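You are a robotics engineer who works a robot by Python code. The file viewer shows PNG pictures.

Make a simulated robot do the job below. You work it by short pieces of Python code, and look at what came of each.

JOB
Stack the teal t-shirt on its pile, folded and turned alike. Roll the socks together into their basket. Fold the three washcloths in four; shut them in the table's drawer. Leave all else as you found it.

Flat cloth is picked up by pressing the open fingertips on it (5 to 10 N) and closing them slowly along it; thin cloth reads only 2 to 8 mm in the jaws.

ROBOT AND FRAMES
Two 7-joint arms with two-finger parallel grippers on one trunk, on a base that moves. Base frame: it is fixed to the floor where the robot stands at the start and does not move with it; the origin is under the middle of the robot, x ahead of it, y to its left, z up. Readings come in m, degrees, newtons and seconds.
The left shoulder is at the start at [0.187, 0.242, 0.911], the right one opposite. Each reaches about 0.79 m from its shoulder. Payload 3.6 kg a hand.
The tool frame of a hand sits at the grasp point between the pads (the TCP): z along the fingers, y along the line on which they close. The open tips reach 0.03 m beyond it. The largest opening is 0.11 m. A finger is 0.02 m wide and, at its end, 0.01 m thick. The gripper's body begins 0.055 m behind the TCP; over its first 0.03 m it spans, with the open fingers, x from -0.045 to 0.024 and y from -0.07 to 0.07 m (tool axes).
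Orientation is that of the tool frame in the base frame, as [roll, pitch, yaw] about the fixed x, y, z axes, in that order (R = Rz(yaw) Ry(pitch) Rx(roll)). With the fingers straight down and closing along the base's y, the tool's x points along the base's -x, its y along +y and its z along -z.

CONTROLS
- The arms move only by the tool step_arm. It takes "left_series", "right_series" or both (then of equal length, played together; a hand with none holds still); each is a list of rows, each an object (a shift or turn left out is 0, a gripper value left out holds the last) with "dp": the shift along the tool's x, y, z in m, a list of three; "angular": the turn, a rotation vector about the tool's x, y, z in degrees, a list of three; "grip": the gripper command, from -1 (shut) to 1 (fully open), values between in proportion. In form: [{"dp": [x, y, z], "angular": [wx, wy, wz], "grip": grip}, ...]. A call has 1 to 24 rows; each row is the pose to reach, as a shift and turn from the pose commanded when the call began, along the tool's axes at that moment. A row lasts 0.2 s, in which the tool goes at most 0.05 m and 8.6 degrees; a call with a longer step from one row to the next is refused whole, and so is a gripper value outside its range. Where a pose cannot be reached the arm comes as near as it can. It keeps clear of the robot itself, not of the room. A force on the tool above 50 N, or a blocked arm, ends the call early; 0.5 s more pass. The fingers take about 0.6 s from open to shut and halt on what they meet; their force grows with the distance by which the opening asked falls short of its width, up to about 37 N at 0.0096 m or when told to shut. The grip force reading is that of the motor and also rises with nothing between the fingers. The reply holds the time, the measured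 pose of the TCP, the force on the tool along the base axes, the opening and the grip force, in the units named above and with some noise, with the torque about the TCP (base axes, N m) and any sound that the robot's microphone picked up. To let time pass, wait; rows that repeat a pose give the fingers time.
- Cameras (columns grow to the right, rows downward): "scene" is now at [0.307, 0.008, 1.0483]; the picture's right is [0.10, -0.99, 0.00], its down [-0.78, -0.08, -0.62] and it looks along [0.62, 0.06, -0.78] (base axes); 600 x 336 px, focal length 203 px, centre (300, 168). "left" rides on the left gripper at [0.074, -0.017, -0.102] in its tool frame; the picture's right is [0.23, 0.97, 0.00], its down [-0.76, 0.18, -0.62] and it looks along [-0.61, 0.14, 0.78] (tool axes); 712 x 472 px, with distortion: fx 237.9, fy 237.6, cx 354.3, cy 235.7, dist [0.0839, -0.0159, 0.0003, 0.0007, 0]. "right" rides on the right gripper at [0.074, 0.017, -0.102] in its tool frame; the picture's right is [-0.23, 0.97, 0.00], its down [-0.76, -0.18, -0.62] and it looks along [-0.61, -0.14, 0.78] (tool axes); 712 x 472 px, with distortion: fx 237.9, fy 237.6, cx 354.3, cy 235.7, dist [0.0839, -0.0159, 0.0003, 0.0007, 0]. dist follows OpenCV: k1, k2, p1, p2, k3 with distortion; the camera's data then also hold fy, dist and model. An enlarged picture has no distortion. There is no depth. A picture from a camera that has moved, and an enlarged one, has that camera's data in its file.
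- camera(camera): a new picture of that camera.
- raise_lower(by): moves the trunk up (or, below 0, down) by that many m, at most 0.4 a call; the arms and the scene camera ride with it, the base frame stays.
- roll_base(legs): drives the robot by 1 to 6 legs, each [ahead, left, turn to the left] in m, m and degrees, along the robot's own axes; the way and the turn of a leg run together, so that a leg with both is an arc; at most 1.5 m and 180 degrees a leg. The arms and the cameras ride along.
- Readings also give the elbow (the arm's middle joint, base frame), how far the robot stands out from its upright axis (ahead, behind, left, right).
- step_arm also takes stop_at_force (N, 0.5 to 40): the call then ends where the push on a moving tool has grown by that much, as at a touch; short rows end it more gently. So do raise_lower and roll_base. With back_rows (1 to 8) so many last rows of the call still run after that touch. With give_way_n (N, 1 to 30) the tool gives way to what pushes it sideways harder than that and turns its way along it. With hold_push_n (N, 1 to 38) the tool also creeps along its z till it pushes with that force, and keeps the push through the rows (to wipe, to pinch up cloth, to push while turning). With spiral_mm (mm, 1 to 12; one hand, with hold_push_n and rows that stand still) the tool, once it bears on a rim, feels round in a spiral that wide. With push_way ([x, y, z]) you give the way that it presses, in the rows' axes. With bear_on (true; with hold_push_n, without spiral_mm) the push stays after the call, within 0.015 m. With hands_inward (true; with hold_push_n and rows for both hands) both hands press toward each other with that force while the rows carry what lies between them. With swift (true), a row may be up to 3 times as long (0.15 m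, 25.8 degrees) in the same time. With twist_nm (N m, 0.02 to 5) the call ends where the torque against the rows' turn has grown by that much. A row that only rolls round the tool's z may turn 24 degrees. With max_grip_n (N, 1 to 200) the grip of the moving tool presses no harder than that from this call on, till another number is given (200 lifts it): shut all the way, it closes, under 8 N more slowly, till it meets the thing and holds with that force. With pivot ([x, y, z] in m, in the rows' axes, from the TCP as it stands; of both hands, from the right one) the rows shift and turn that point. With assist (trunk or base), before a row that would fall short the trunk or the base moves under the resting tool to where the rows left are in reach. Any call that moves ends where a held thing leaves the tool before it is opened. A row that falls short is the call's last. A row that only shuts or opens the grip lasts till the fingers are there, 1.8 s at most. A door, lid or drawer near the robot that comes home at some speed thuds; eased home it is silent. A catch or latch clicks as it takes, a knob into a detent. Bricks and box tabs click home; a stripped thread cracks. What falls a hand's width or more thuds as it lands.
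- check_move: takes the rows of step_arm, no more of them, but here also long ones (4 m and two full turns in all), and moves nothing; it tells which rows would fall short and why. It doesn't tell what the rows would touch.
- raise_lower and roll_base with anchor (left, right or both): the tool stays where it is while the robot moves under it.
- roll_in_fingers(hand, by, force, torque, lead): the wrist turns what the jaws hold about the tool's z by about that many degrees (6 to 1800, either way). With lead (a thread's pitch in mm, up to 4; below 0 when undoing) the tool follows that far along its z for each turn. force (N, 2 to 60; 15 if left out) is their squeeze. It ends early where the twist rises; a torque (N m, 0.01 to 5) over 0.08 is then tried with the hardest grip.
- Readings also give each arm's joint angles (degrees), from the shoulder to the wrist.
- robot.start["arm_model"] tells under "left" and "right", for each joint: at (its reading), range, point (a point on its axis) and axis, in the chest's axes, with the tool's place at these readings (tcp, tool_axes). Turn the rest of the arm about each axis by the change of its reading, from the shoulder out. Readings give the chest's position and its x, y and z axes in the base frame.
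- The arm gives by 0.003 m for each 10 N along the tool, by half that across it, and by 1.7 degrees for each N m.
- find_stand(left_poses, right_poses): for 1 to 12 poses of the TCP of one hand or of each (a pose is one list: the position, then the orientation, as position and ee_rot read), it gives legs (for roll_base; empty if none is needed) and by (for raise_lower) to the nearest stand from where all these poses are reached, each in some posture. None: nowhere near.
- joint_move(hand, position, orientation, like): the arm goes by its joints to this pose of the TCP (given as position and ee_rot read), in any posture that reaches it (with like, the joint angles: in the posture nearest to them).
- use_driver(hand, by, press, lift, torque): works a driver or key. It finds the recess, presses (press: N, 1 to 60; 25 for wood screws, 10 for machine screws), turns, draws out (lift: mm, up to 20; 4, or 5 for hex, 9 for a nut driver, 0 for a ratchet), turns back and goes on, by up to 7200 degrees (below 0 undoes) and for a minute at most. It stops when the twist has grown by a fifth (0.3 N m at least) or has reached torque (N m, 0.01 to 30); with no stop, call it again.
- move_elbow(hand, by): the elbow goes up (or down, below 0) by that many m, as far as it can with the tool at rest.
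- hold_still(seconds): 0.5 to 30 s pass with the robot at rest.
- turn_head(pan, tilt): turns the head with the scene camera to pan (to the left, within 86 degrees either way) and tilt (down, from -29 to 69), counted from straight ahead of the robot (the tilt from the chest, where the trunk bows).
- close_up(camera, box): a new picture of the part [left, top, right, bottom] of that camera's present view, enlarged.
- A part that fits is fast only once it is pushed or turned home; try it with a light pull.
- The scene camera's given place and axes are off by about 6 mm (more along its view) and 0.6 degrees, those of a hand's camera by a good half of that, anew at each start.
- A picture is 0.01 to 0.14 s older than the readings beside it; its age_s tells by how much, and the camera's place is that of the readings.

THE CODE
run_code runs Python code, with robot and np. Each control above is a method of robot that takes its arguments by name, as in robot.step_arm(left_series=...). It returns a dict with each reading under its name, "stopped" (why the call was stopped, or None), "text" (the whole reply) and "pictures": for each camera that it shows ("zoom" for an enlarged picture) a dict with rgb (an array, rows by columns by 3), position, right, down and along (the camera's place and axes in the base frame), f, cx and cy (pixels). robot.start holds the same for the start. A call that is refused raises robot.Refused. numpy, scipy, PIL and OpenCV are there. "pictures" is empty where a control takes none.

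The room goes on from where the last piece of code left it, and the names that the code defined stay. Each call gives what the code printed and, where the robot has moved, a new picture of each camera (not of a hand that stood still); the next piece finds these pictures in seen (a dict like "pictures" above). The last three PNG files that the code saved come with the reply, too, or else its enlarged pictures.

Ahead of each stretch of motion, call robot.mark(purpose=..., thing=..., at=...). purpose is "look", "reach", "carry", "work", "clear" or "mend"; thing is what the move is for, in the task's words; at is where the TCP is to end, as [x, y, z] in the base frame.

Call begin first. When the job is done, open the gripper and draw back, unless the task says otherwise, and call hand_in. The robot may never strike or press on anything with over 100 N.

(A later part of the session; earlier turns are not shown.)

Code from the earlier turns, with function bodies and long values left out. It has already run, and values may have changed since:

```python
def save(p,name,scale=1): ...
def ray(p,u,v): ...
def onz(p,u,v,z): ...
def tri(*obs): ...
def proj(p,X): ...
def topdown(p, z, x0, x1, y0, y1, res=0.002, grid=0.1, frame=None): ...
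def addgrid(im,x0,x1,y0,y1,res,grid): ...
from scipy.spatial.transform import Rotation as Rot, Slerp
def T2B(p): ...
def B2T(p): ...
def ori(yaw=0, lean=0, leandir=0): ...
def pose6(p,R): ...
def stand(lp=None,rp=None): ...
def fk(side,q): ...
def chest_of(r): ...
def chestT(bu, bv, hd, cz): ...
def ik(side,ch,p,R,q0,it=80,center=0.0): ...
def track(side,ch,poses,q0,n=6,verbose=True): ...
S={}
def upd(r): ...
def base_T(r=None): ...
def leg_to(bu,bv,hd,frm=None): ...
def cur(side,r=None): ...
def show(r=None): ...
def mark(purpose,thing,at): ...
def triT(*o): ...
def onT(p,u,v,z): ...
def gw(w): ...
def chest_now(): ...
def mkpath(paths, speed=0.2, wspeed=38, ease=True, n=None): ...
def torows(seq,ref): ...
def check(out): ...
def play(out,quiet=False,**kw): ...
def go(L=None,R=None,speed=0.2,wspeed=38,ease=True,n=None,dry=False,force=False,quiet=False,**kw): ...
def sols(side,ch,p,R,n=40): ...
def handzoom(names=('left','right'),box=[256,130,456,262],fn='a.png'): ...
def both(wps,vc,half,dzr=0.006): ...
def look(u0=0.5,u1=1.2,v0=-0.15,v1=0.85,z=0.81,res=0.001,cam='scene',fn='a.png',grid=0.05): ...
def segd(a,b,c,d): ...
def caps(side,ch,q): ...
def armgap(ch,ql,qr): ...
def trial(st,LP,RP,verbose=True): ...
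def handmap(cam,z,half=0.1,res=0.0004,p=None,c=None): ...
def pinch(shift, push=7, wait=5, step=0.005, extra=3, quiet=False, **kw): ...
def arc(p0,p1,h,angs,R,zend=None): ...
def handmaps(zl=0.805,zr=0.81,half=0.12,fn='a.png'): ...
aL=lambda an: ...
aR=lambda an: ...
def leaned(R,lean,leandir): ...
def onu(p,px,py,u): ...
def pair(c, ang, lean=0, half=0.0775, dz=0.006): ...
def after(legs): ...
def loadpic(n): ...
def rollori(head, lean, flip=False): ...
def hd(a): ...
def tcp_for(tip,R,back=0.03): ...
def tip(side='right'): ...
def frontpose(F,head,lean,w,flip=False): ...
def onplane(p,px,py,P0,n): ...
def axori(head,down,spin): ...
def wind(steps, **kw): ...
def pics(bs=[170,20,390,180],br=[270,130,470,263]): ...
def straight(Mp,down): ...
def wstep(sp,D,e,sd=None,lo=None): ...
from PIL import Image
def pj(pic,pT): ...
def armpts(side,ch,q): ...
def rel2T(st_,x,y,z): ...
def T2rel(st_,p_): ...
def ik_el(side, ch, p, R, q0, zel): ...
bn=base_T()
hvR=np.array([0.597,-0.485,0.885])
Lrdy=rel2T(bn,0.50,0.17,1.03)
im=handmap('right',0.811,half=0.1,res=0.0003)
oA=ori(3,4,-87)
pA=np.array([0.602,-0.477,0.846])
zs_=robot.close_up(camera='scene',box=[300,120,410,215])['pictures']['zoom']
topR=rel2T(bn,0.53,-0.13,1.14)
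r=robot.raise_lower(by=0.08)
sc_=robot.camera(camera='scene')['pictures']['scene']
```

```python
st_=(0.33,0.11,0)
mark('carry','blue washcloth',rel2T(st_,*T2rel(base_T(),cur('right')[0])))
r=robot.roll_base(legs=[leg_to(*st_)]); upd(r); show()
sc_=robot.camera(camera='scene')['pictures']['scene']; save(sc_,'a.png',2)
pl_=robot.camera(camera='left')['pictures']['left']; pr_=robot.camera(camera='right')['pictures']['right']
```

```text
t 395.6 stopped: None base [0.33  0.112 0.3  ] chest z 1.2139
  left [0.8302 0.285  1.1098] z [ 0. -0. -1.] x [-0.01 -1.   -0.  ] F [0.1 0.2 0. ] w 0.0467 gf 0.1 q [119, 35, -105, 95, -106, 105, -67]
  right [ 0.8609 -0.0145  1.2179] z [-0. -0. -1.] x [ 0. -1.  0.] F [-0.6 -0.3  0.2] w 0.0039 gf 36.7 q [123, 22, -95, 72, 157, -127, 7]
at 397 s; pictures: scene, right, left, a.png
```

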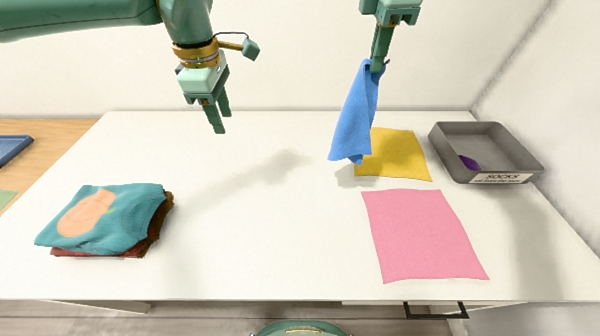

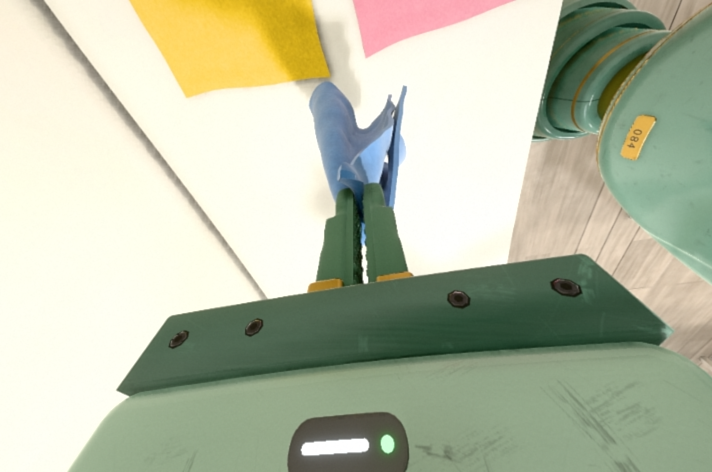

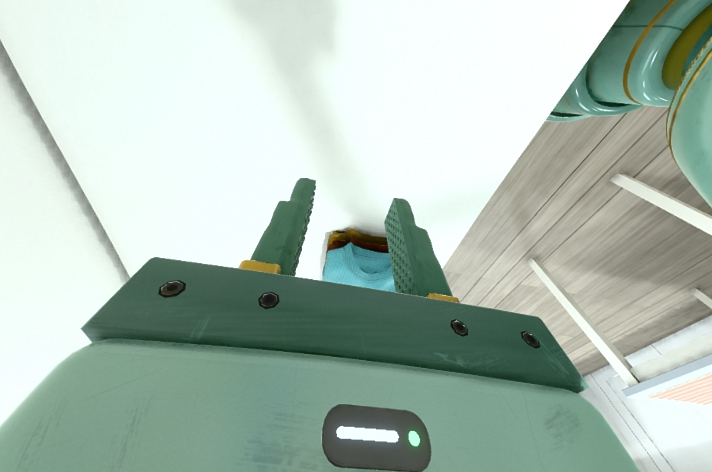

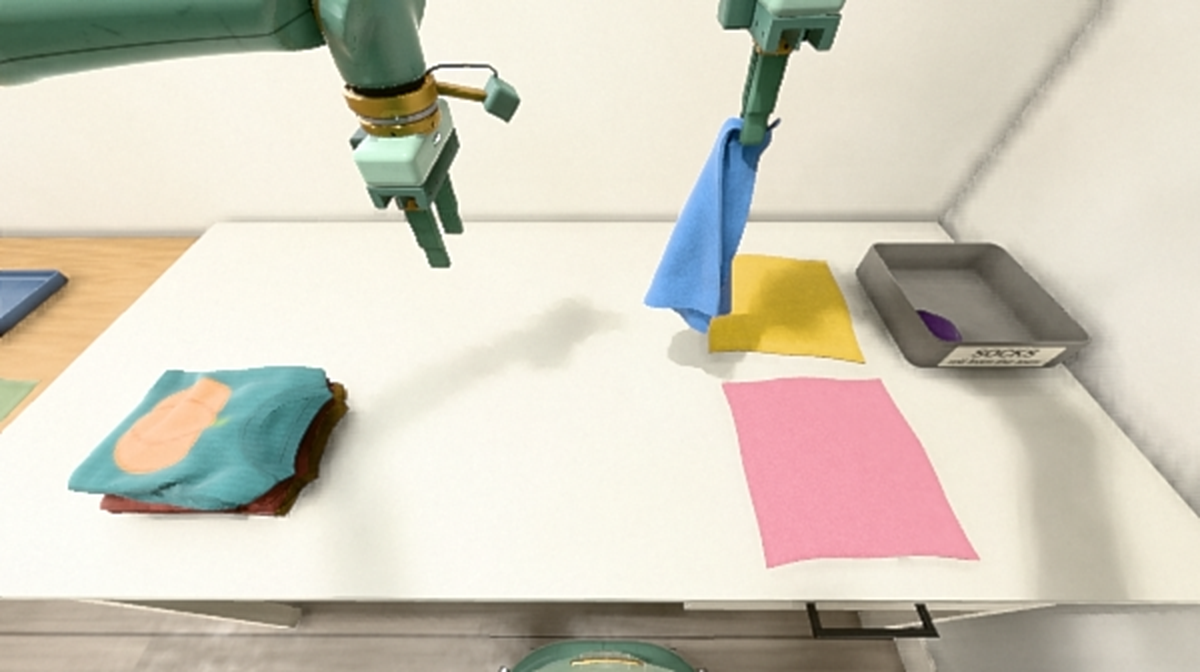

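```python
zs_=robot.close_up(camera='scene',box=[280,50,440,180])['pictures']['zoom']; save(zs_,'a.png',2)
zr_=robot.close_up(camera='right',box=[280,55,440,250])['pictures']['zoom']; save(zr_,'b.png',2)
zs2_=robot.close_up(camera='scene',box=[315,115,395,175])['pictures']['zoom']; save(zs2_,'c.png',2)
```

```text
at 402 s; pictures: a.png, b.png, c.png
```

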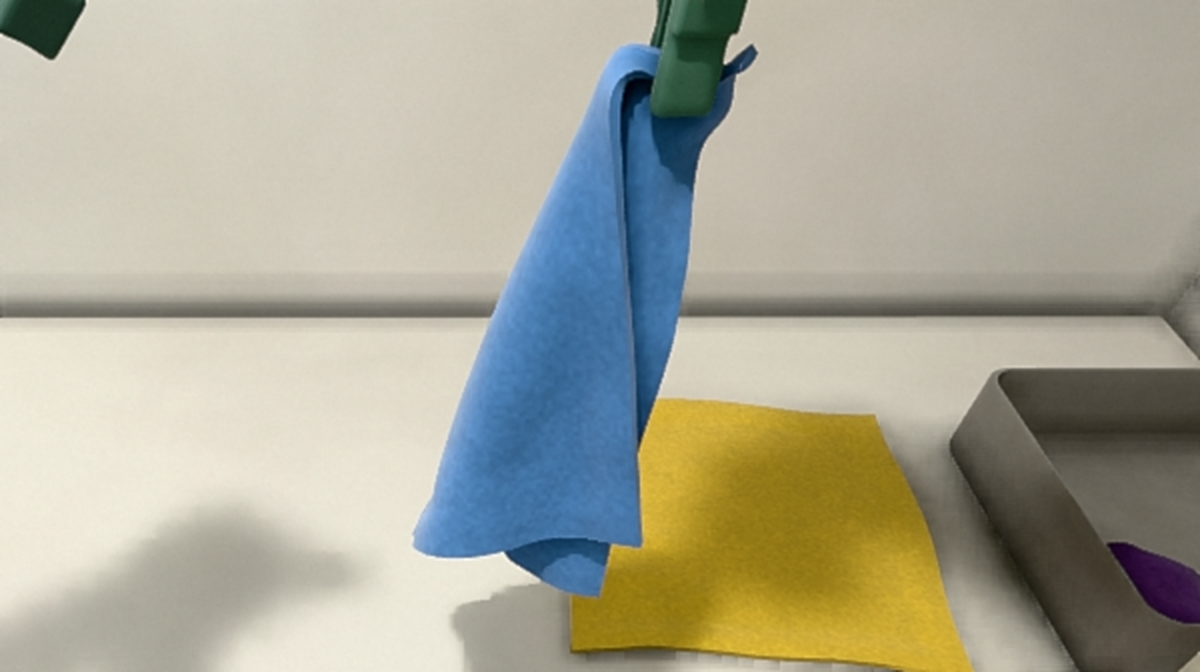

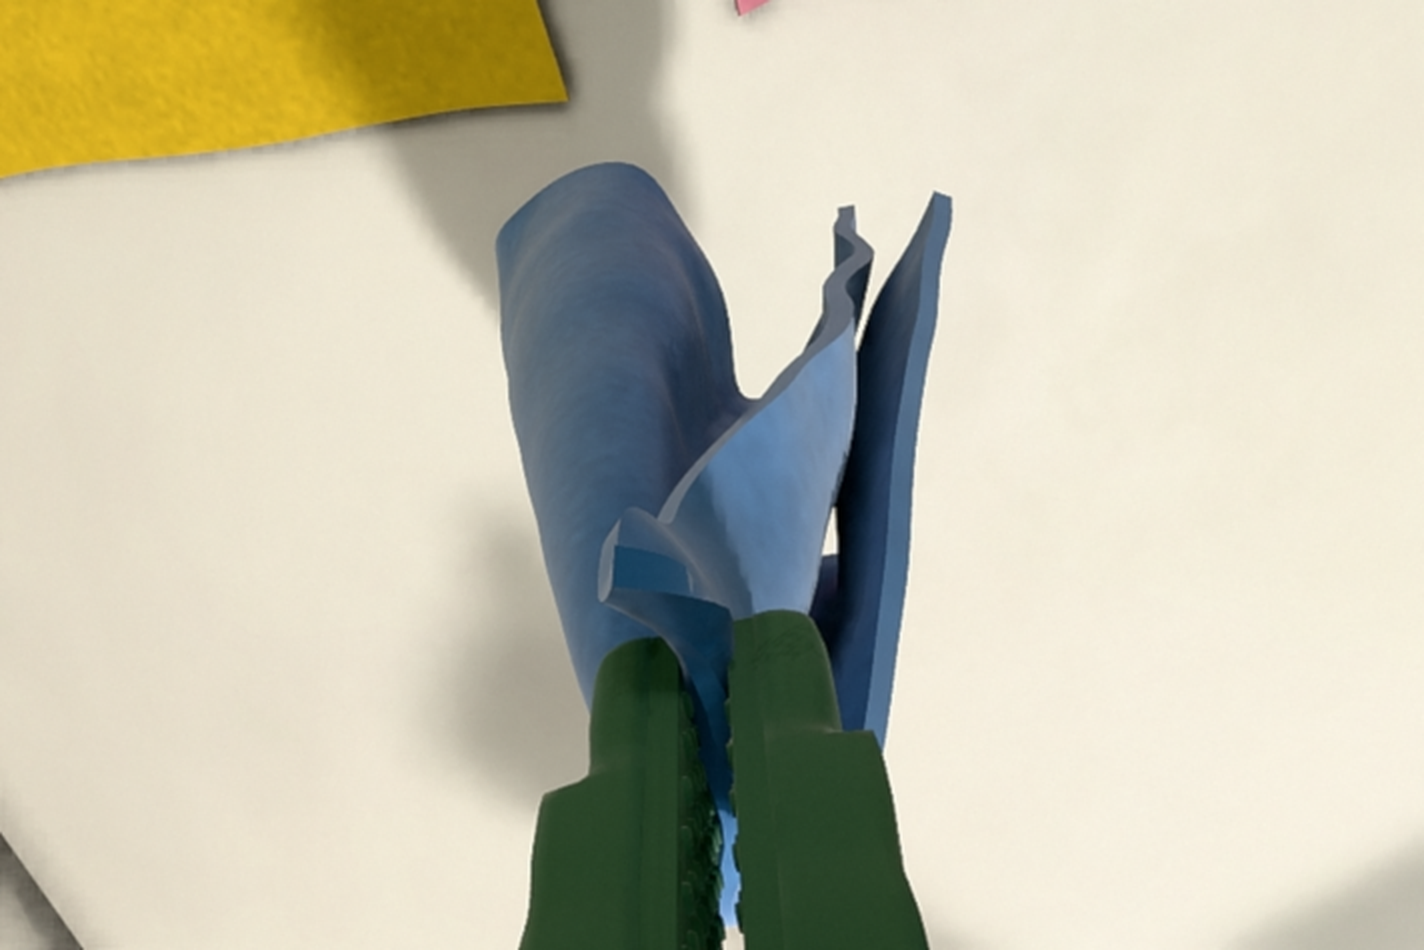

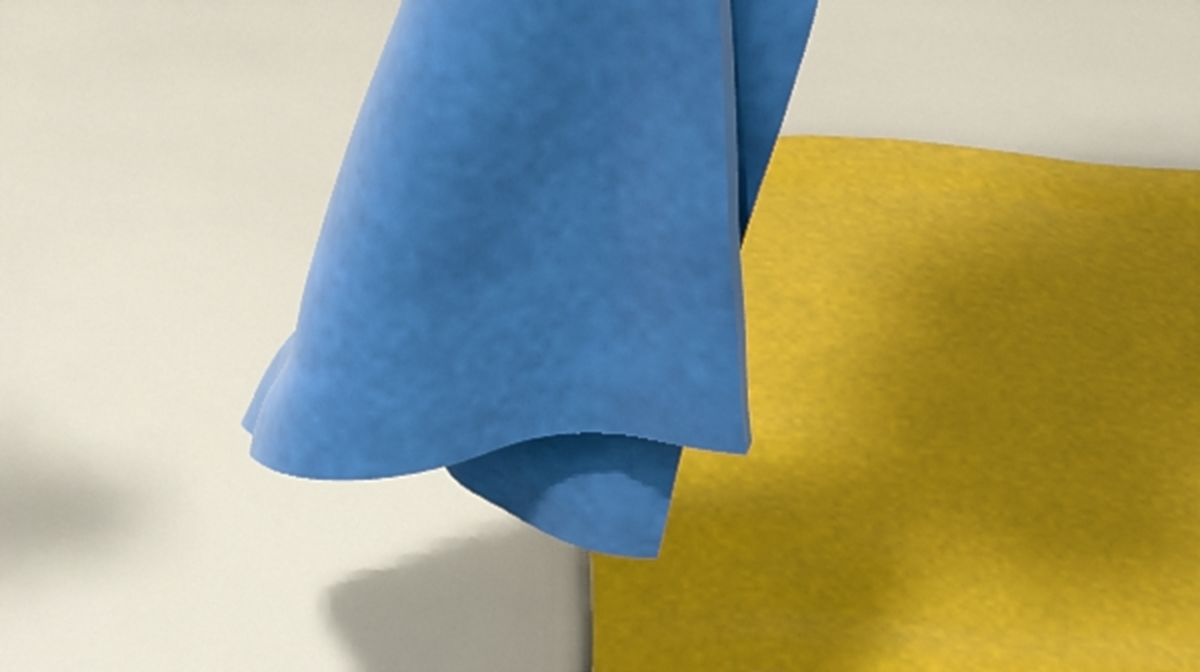

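```python
Dp=triT((zs_,320,273),(zr_,471,97)); print('D',Dp)
pR,RR=cur('right'); print(pR, Dp[0]-pR)
print('edge mid?',triT((zs_,314,150),(zr_,447,250)))
def rotz(v,a): return Rot.from_euler('z',a,degrees=True).apply(v)
newR=np.array([0.85,0.03,1.215])
Dn=newR+rotz(Dp[0]-pR,-110); print('D after',Dn)
oLg=ori(160,75,-20); zg=oLg.as_matrix()[:,2]; print(oLg.as_matrix().round(2))
pre=Dn-zg*0.10+np.array([0,0,0.02])
print(pre)
print(trial((0.33,0.112,0.3,1.214),[(cur('left')[0],cur('left')[1]),(pre,oLg),(Dn,oLg)],[(pR,RR),(newR,ori(-20)),(newR,ori(-20))]))
go(L=[(np.array([0.80,0.22,1.05]),ori(125,40,-30),0.03),(pre,oLg,0.022)],R=[((pR+newR)/2,ori(35),None),(newR,ori(-20),None)],dry=True)
```

```text
D (array([ 0.7976, -0.036 ,  1.0237]), [0.0045, 0.0045])
[ 0.860923   -0.01452465  1.2179    ] [-0.063323   -0.02147535 -0.1942    ]
edge mid? (array([ 0.8262, -0.0126,  1.129 ]), [0.0027, 0.0027])
D after [0.85147751 0.09684915 1.0208    ]
[[ 0.24 -0.34  0.91]
 [-0.09 -0.94 -0.33]
 [ 0.97 -0.   -0.26]]
[0.76071018 0.12988576 1.0666819 ]
   (np.float64(0.0), np.float64(0.0), np.float64(0.162)) [ 119.   35. -103.   95. -107.  106.  -67.] [ 123.   22.  -94.   74.  157. -128.    8.]
   (np.float64(0.065), np.float64(0.0), np.float64(0.106)) [ 153.  -16. -135.  135. -161.   78.  136.] [ 125.   17.  -97.   73.  157. -123.  119.]
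   (np.float64(0.074), np.float64(0.0), np.float64(0.089)) [ 135.  -16. -140.  111. -161.   71.  125.] [ 124.   17.  -96.   73.  157. -123.  120.]
[(np.float64(0.0), np.float64(0.0), np.float64(0.162)), (np.float64(0.065), np.float64(0.0), np.float64(0.106)), (np.float64(0.074), np.float64(0.0), np.float64(0.089))]
rows 16 check: left hand would fall short: row 11, 12, 13, 14, 15, 16 (row 11: joint 5 at its end (1 is at the shoulder); short by 0.013 m and 6.0 degrees; another posture of the arm reaches the last pose; with assist the robot looks for a place from which the rows are in reach)
at 403 s; pictures: scene
```

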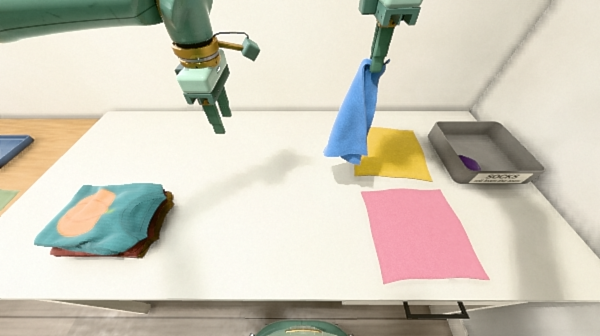

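```python
st_now=(0.33,0.112,0.3,1.214)
for turn,newR in ((-135,np.array([0.85,0.0,1.215])),(-145,np.array([0.85,0.0,1.215])),(-145,np.array([0.83,-0.03,1.215])),(-150,np.array([0.85,-0.02,1.215]))):
  Dn=newR+rotz(Dp[0]-pR,turn); h_=90+turn
  for ln in (55,70):
    oLg=ori(h_+180,ln,h_); zg=oLg.as_matrix()[:,2]; pre=Dn-zg*0.09
    print(turn,ln,Dn.round(3))
    trial(st_now,[(pre,oLg),(Dn-zg*0.01,oLg)],[((pR+newR)/2,ori(90+turn/2)),(newR,ori(90+turn))])
```

```text
-135 55 [0.88  0.06  1.021]
   (np.float64(0.0), np.float64(0.0), np.float64(0.089)) [  92.   34.  -90.  121. -155.   61.   40.] [ 124.   22.  -95.   75.  157. -126.   76.]
   (np.float64(0.0), np.float64(0.0), np.float64(0.102)) [  87.   24.  -92.  104. -156.   53.   40.] [ 128.   21. -102.   76.  158. -119.  139.]
-135 70 [0.88  0.06  1.021]
   (np.float64(0.057), np.float64(0.0), np.float64(0.186)) [  40.   34.  -42.  122. -152.   56.   -1.] [ 124.   22.  -95.   75.  157. -126.   76.]
   (np.float64(0.033), np.float64(0.0), np.float64(0.154)) [  55.   25.  -61.  105. -160.   45.   14.] [ 128.   21. -102.   76.  158. -119.  139.]
-145 55 [0.89  0.054 1.021]
   (np.float64(0.0), np.float64(0.0), np.float64(0.088)) [  89.   36.  -86.  113. -136.   49.   20.] [ 124.   22.  -95.   75.  157. -126.   81.]
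   (np.float64(0.0), np.float64(0.0), np.float64(0.102)) [  86.   24.  -89.   98. -138.   43.   21.] [ 130.   21. -105.   76.  159. -117.  147.]
-145 70 [0.89  0.054 1.021]
   (np.float64(0.0), np.float64(0.0), np.float64(0.142)) [  61.   38.  -65.  117. -149.   41.   14.] [ 124.   22.  -95.   75.  157. -126.   81.]
   (np.float64(0.0), np.float64(0.0), np.float64(0.135)) [  56.   21.  -59.  100. -149.   43.    0.] [ 130.   21. -105.   76.  159. -117.  147.]
-145 55 [0.87  0.024 1.021]
   (np.float64(0.0), np.float64(0.0), np.float64(0.078)) [  90.   32.  -87.  115. -143.   52.   28.] [ 125.   26.  -96.   79.  157. -125.   81.]
   (np.float64(0.0), np.float64(0.0), np.float64(0.102)) [  87.   20.  -90.   99. -145.   46.   28.] [ 133.   27. -107.   85.  159. -115.  147.]
-145 70 [0.87  0.024 1.021]
   (np.float64(0.0), np.float64(0.0), np.float64(0.133)) [  59.   33.  -64.  119. -159.   48.   17.] [ 125.   26.  -96.   79.  157. -125.   81.]
   (np.float64(0.0), np.float64(0.0), np.float64(0.135)) [  53.   17.  -58.  102. -158.   48.    2.] [ 133.   27. -107.   85.  159. -115.  147.]
-150 55 [0.894 0.03  1.021]
   (np.float64(0.0), np.float64(0.0), np.float64(0.08)) [  90.   32.  -86.  107. -127.   45.   11.] [ 124.   24.  -96.   76.  157. -126.   83.]
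   (np.float64(0.0), np.float64(0.0), np.float64(0.102)) [  88.   20.  -91.   92. -127.   38.   12.] [ 131.   24. -107.   78.  159. -116.  150.]
-150 70 [0.894 0.03  1.021]
   (np.float64(0.0), np.float64(0.0), np.float64(0.134)) [  67.   36.  -71.  110. -138.   35.    8.] [ 124.   24.  -96.   76.  157. -126.   83.]
   (np.float64(0.0), np.float64(0.0), np.float64(0.135)) [  64.   20.  -67.   94. -138.   35.   -1.] [ 131.   24. -107.   78.  159. -116.  150.]
at 403 s; pictures: none, as the robot has not moved
```

```python
turn=-145; newR=np.array([0.85,0.0,1.215]); h_=90+turn
Dn=newR+rotz(Dp[0]-pR,turn)
oLg=ori(h_+180,60,h_); zg=oLg.as_matrix()[:,2]; pre=Dn-zg*0.10+np.array([0,0,0.01])
mark('reach','blue washcloth',pre)
go(L=[(np.array([0.81,0.21,1.09]),ori(108,30,h_),0.035),(pre,oLg,0.024)],R=[((pR+newR)/2,ori(90+turn/2),None),(newR,ori(90+turn),None)],wspeed=36)
import time as _t
_t.sleep(2)
zs_=robot.close_up(camera='scene',box=[250,50,410,180])['pictures']['zoom']; save(zs_,'a.png',2)
zr_=robot.close_up(camera='right',box=[280,55,440,250])['pictures']['zoom']; save(zr_,'b.png',2)
zl_=robot.close_up(camera='left',box=[230,40,480,280])['pictures']['zoom']; save(zl_,'c.png',2)
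```

```text
t 407.3 stopped: None base [0.33  0.112 0.3  ] chest z 1.2141
  left [0.8395 0.1239 1.0809] z [ 0.5  -0.71 -0.5 ] x [ 0.29 -0.41  0.86] F [ 0.4  0.1 -0.1] w 0.0247 gf 0.0 q [81, 39, -77, 116, -140, 50, 18]
  right [ 8.5050e-01 -7.0000e-04  1.2152e+00] z [-0.  0. -1.] x [-0.58  0.82  0.  ] F [-0.5 -0.4  0.2] w 0.0041 gf 36.5 q [136, 18, -116, 75, 163, -108, 137]
  >> left joints allow a turn about the tool's z of: [250.0, -200.0]
  >> right joints allow a turn about the tool's z of: [30.0, -350.0]
at 411 s; pictures: scene, right, left, a.png, b.png, c.png
```

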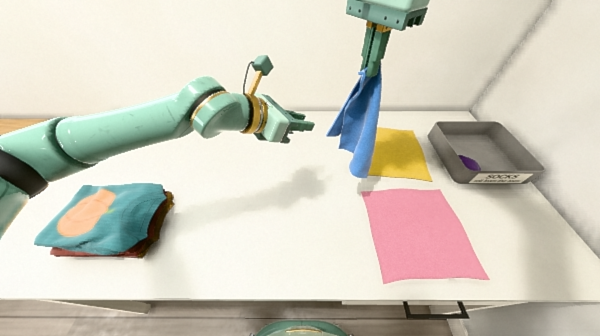

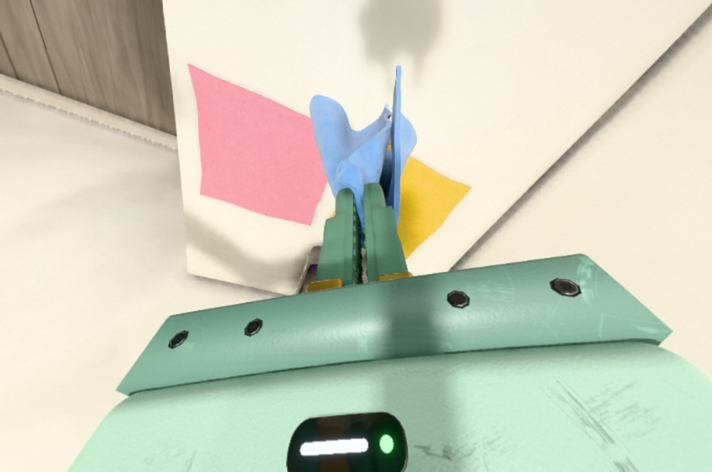

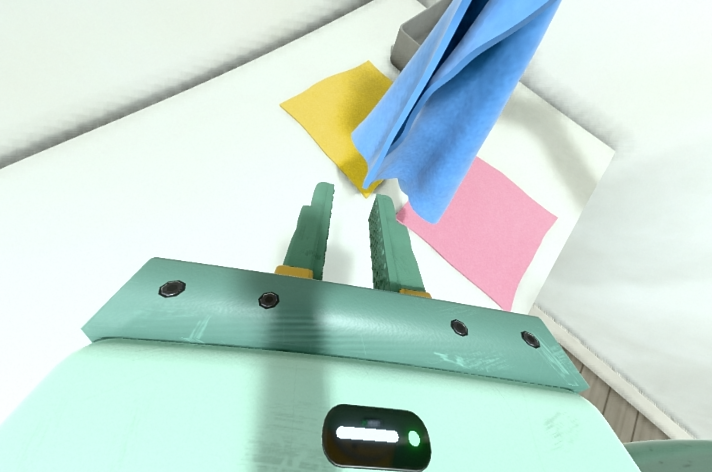

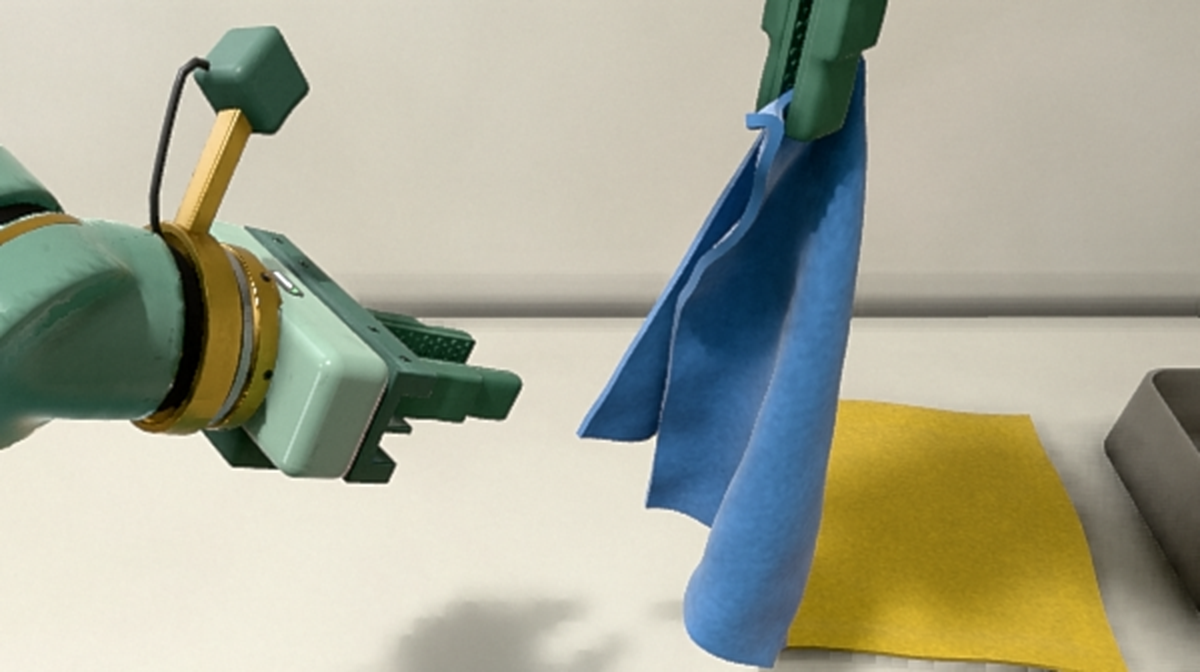

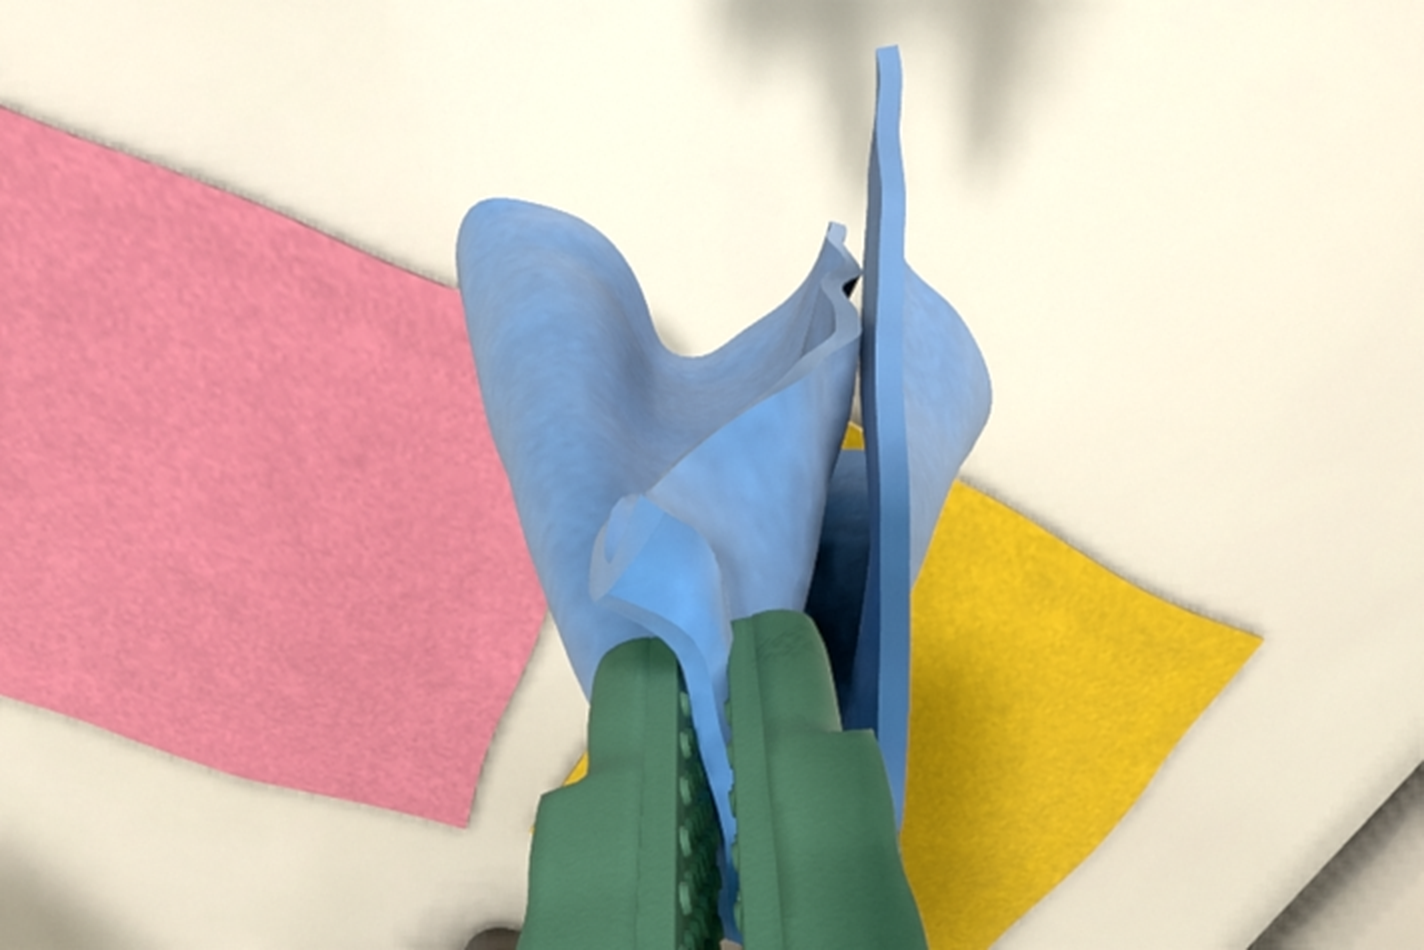

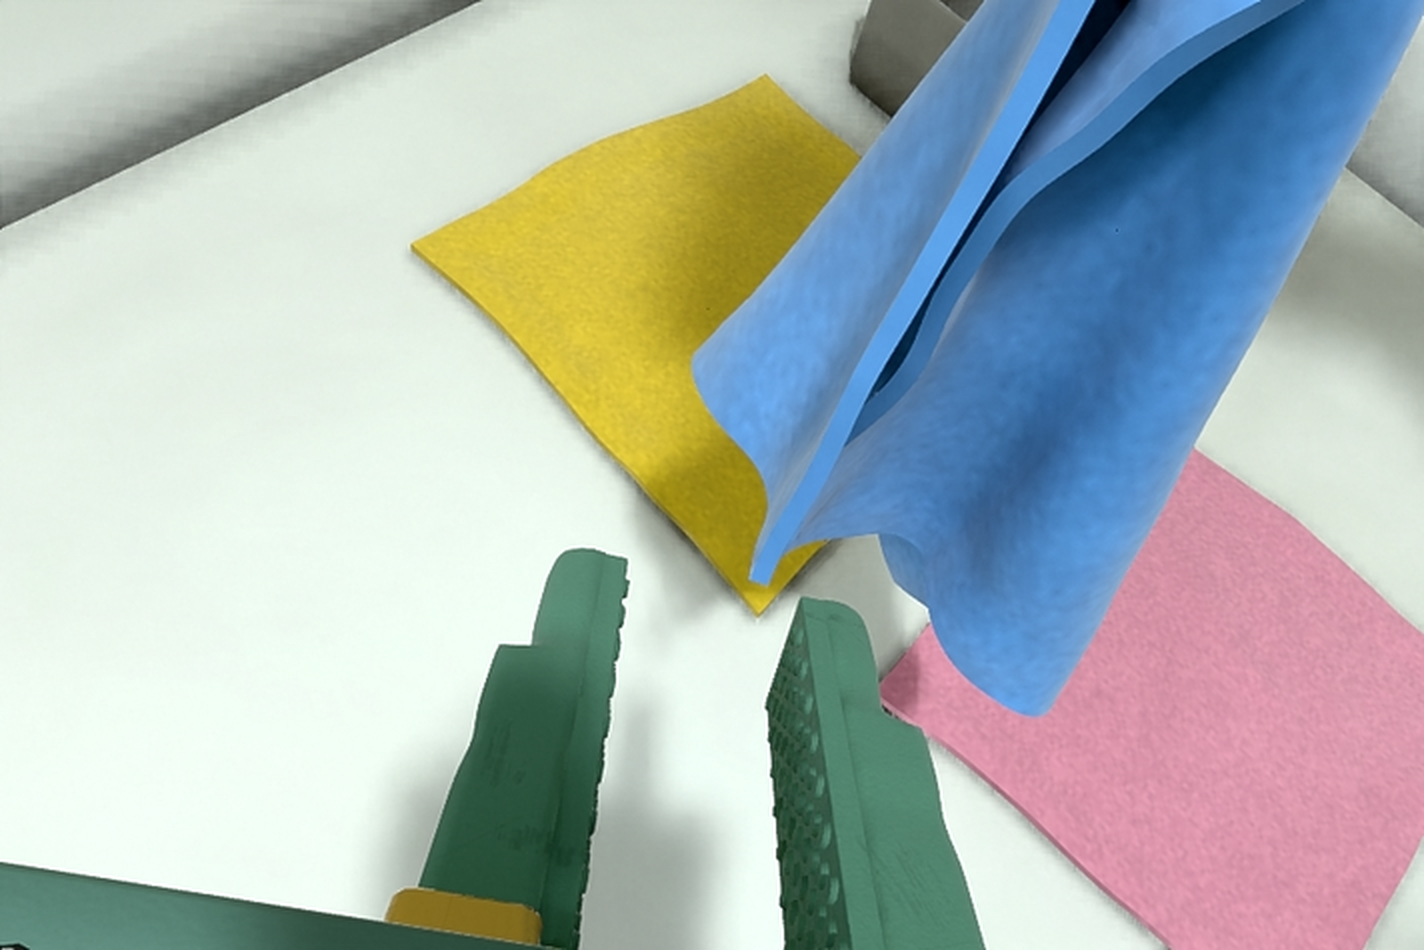

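```python
print('D 3cams',triT((zs_,290,217.5),(zr_,444,24),(zl_,380,291)))
print('D scene+left',triT((zs_,290,217.5),(zl_,380,291)))
print('D right+left',triT((zr_,444,24),(zl_,380,291)))
print('B',triT((zs_,324,253.5),(zr_,418.5,113)))
pLn,RLn=cur('left')
def toolL(p_): return RLn.inv().apply(np.array(p_)-pLn).round(4)
Dq=triT((zs_,290,217.5),(zl_,380,291))[0]; print('in left tool frame',toolL(Dq),toolL(triT((zs_,324,253.5),(zr_,418.5,113))[0]))
ims=[]
for i in range(4):
    z_=robot.close_up(camera='left',box=[320,110,430,220])['pictures']['zoom']['rgb']; ims.append(z_[:,120:600]); _t.sleep(0.3)
Image.fromarray(np.hstack(ims)).save('a.png')
```

```text
D 3cams (array([0.8657, 0.0598, 1.0235]), [0.0111, 0.0072, 0.0049])
D scene+left (array([0.868 , 0.0537, 1.0182]), [0.0073, 0.0073])
D right+left (array([0.8648, 0.0667, 1.0257]), [0.0019, 0.0019])
B (array([0.8796, 0.0167, 0.9656]), [0.0109, 0.0109])
in left tool frame [-0.0171  0.0169  0.0954] [-0.044   0.0286  0.1537]
at 413 s; pictures: a.png
```

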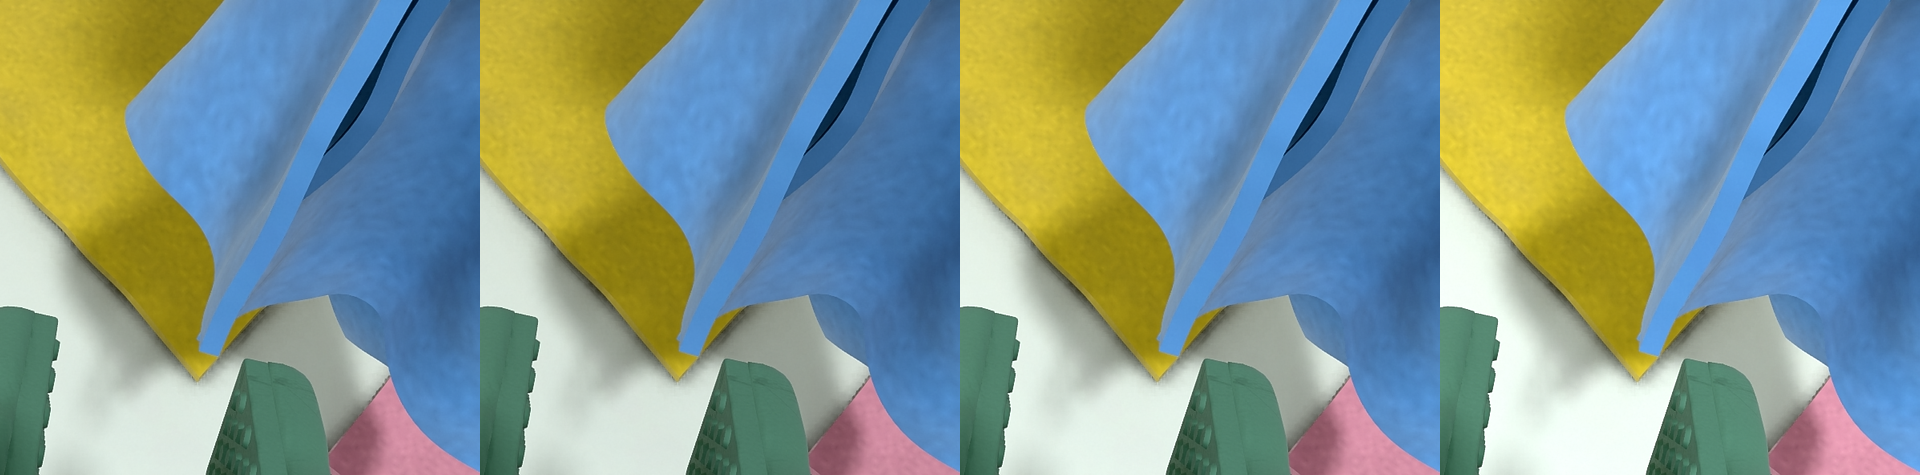

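```python
tg=pLn+RLn.apply([-0.002,0.013,0.069])
mark('reach','blue washcloth',tg)
go(L=[(pLn+RLn.apply([-0.002,0.012,0.03]),oLg,0.024),(tg,oLg,0.024)],speed=0.08)
zs_=robot.close_up(camera='scene',box=[280,80,390,170])['pictures']['zoom']; save(zs_,'a.png',2)
zr_=robot.close_up(camera='right',box=[330,10,470,150])['pictures']['zoom']; save(zr_,'b.png',1)
zl_=robot.close_up(camera='left',box=[260,110,460,280])['pictures']['zoom']; save(zl_,'c.png',1)
```

```text
t 414.3 stopped: None base [0.33  0.112 0.3  ] chest z 1.2136
  left [0.8628 0.0685 1.044 ] z [ 0.49 -0.71 -0.5 ] x [ 0.28 -0.42  0.87] F [0.4 0.2 0. ] w 0.0247 gf 0.1 q [78, 28, -80, 105, -146, 47, 20]
  right [ 8.5020e-01 -7.0000e-04  1.2144e+00] z [-0.  0. -1.] x [-0.57  0.82  0.01] F [-0.1 -0.3  0.3] w 0.0041 gf 36.7 q [136, 18, -116, 75, 163, -108, 138]
  >> left joints allow a turn about the tool's z of: [250.0, -200.0]
at 415 s; pictures: scene, left, a.png, b.png, c.png
```

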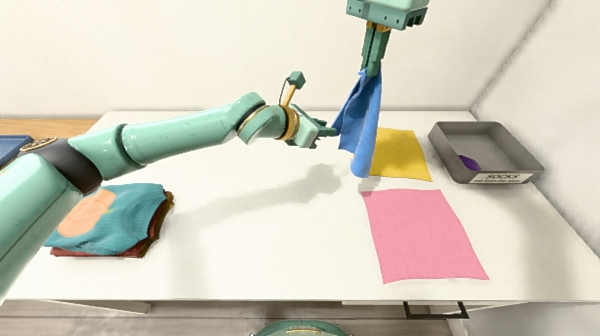

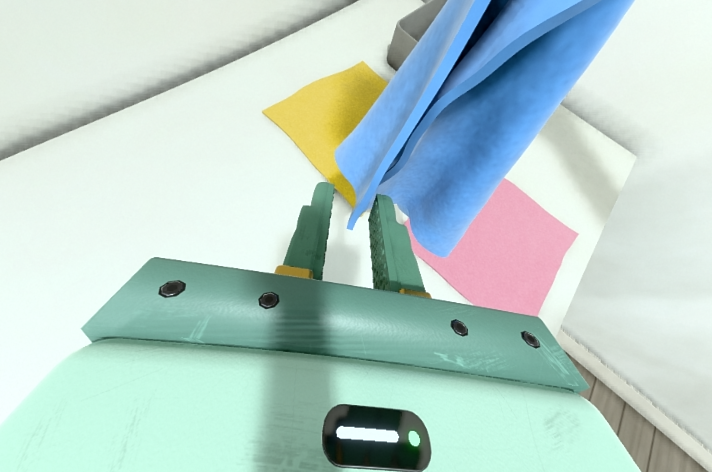

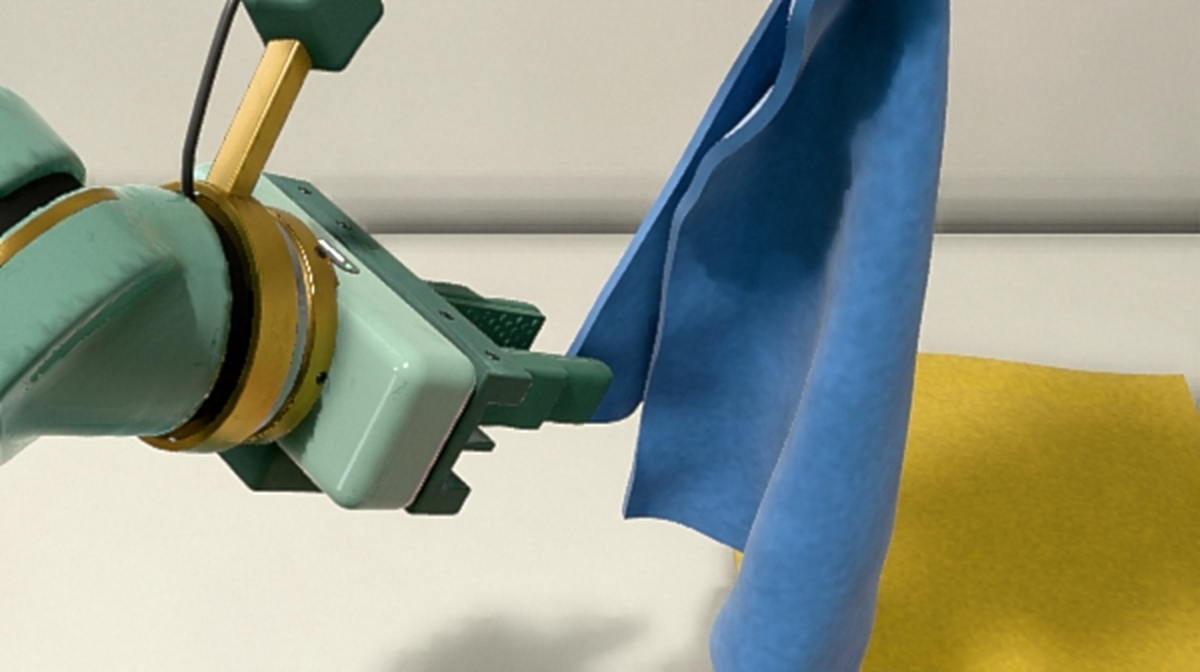

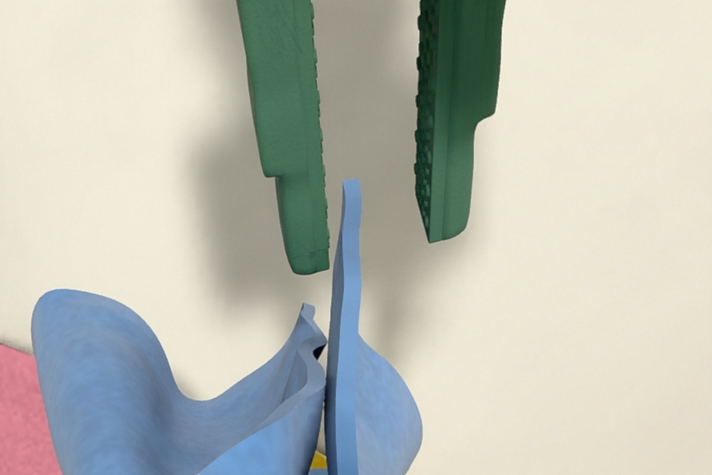

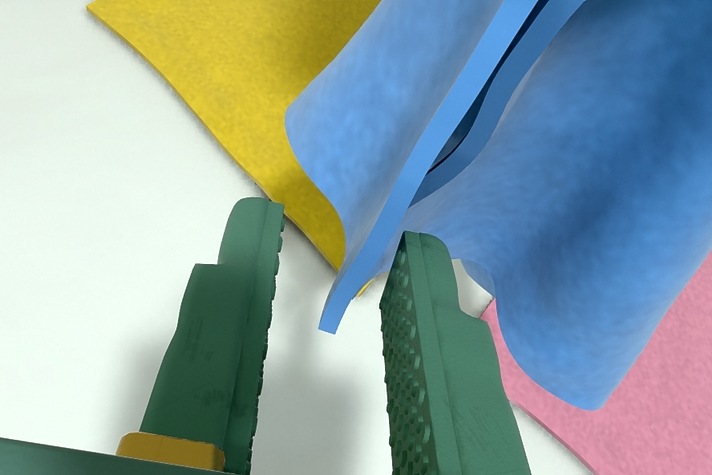

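```python
pLn,RLn=cur('left')
Dq=triT((zl_,327,331),(zr_,351,181)); print(Dq, toolL(Dq[0]))
d_=toolL(Dq[0])
adj=np.array([np.clip(d_[0]+0.014,-0.008,0.008),np.clip(d_[1]+0.002,-0.005,0.005),np.clip(d_[2]-0.008,-0.006,0.008)]); print(adj)
tg=pLn+RLn.apply(adj)
go(L=[(tg,oLg,0.02),(tg,oLg,0.0)],n=6)
zs_=robot.close_up(camera='scene',box=[280,80,390,170])['pictures']['zoom']; save(zs_,'a.png',2)
zl_=robot.close_up(camera='left',box=[260,110,460,280])['pictures']['zoom']; save(zl_,'c.png',1)
```

```text
(array([0.8666, 0.0677, 1.0342]), [0.0012, 0.0012]) [-0.0071 -0.0026  0.0073]
[ 0.0069 -0.0006 -0.0007]
t 421.9 stopped: None base [0.33  0.112 0.3  ] chest z 1.2136
  left [0.8647 0.0669 1.0506] z [ 0.5  -0.71 -0.5 ] x [ 0.29 -0.4   0.87] F [ 0.3 -0.1  0. ] w 0.0029 gf 7.2 q [78, 27, -79, 105, -146, 48, 20]
  right [ 8.5010e-01 -6.0000e-04  1.2144e+00] z [-0.  0. -1.] x [-0.57  0.82  0.01] F [ 0.1 -0.4  0.2] w 0.0041 gf 37.1 q [136, 18, -116, 75, 163, -108, 138]
  >> left joints allow a turn about the tool's z of: [250.0, -190.0]
at 422 s; pictures: scene, left, a.png, c.png
```

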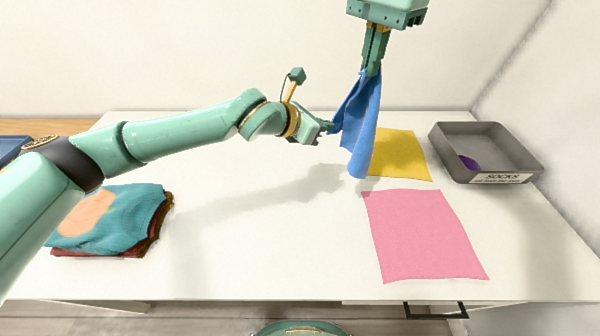

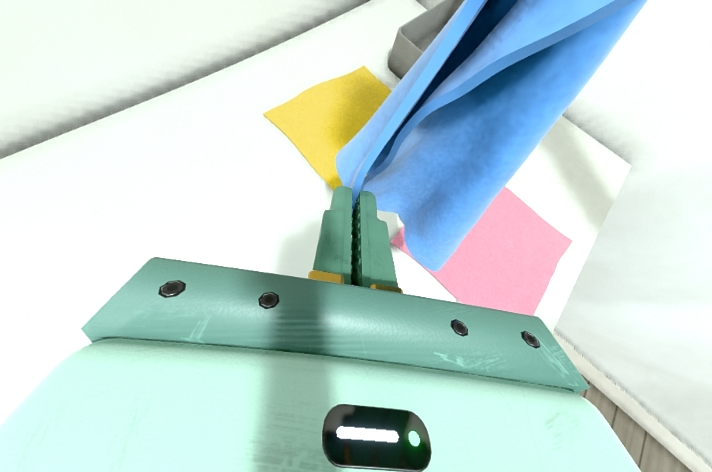

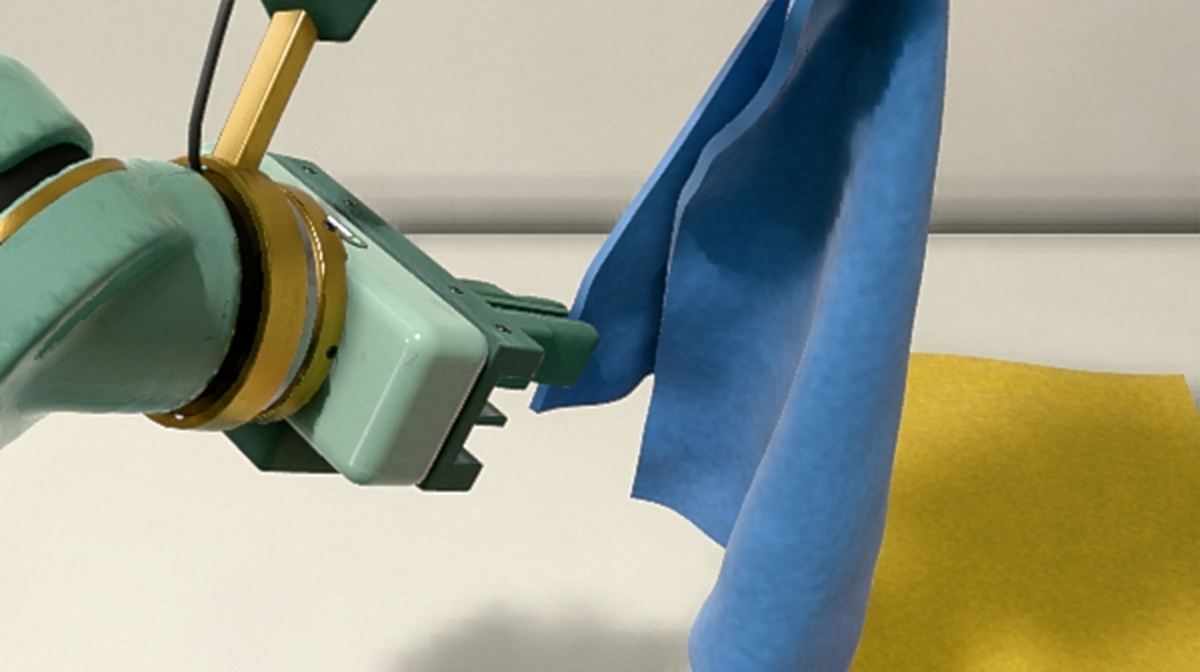

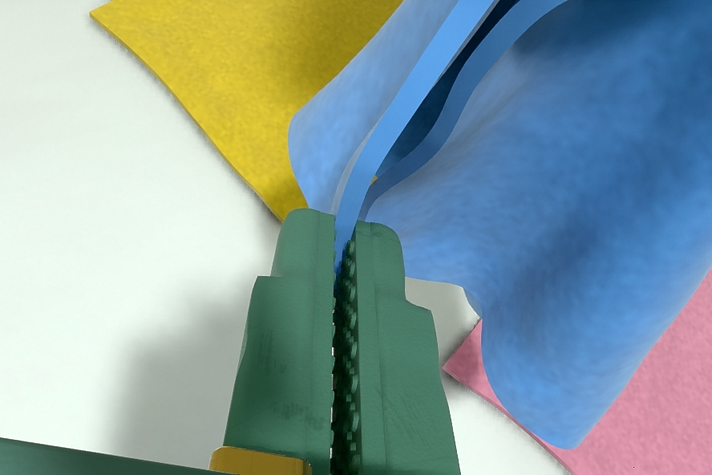

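```python
LP=[(np.array([0.855,0.125,1.075]),ori(115,40,-65),None),(np.array([0.83,0.185,1.10]),ori(100,18,-80),None),(np.array([0.81,0.215,1.115]),ori(90),None)]
RP=[(np.array([0.84,0.0,1.20]),ori(-10),None),(np.array([0.825,0.003,1.165]),ori(45),None),(np.array([0.81,0.01,1.12]),ori(90),None)]
res=trial(st_now,[x[:2] for x in LP],[x[:2] for x in RP])
mark('work','blue washcloth',LP[-1][0])
if min(x[2] for x in res)>0.02:
    go(L=LP,R=RP,wspeed=36)
    _t.sleep(1.0)
    zs_=robot.close_up(camera='scene',box=[200,60,420,220])['pictures']['zoom']; save(zs_,'a.png',2)
    handzoom(fn='b.png')
```

```text
(np.float64(0.0), np.float64(0.0), np.float64(0.054)) [ 100.   32.  -92.  102. -107.   58.   -9.] [ 124.   24.  -96.   81.  154. -121.  110.]
   (np.float64(0.0), np.float64(0.0), np.float64(0.057)) [ 110.   31.  -94.   96. -100.   88.  -41.] [ 118.   26.  -93.   89.  149. -119.   59.]
   (np.float64(0.0), np.float64(0.0), np.float64(0.051)) [ 119.   26. -102.   96. -103.  104.  -56.] [ 113.   28.  -92.   96.  142. -114.   16.]
t 426.9 stopped: None base [0.33  0.112 0.3  ] chest z 1.2142
  left [0.8099 0.2142 1.1145] z [ 0.01 -0.   -1.  ] x [-0. -1.  0.] F [ 0.4 -4.5  0. ] w 0.0029 gf 7.3 q [120, 26, -103, 95, -102, 103, -56]
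  right [0.8097 0.0107 1.1206] z [ 0.  0. -1.] x [ 0. -1. -0.] F [-0.2  4.6  0.2] w 0.0039 gf 36.6 q [102, 26, -78, 95, 142, -130, 26]
  >> left joints allow a turn about the tool's z of: [110.0, -260.0]
  >> right joints allow a turn about the tool's z of: [190.0, -220.0]
at 429 s; pictures: scene, right, left, a.png, b.png
```

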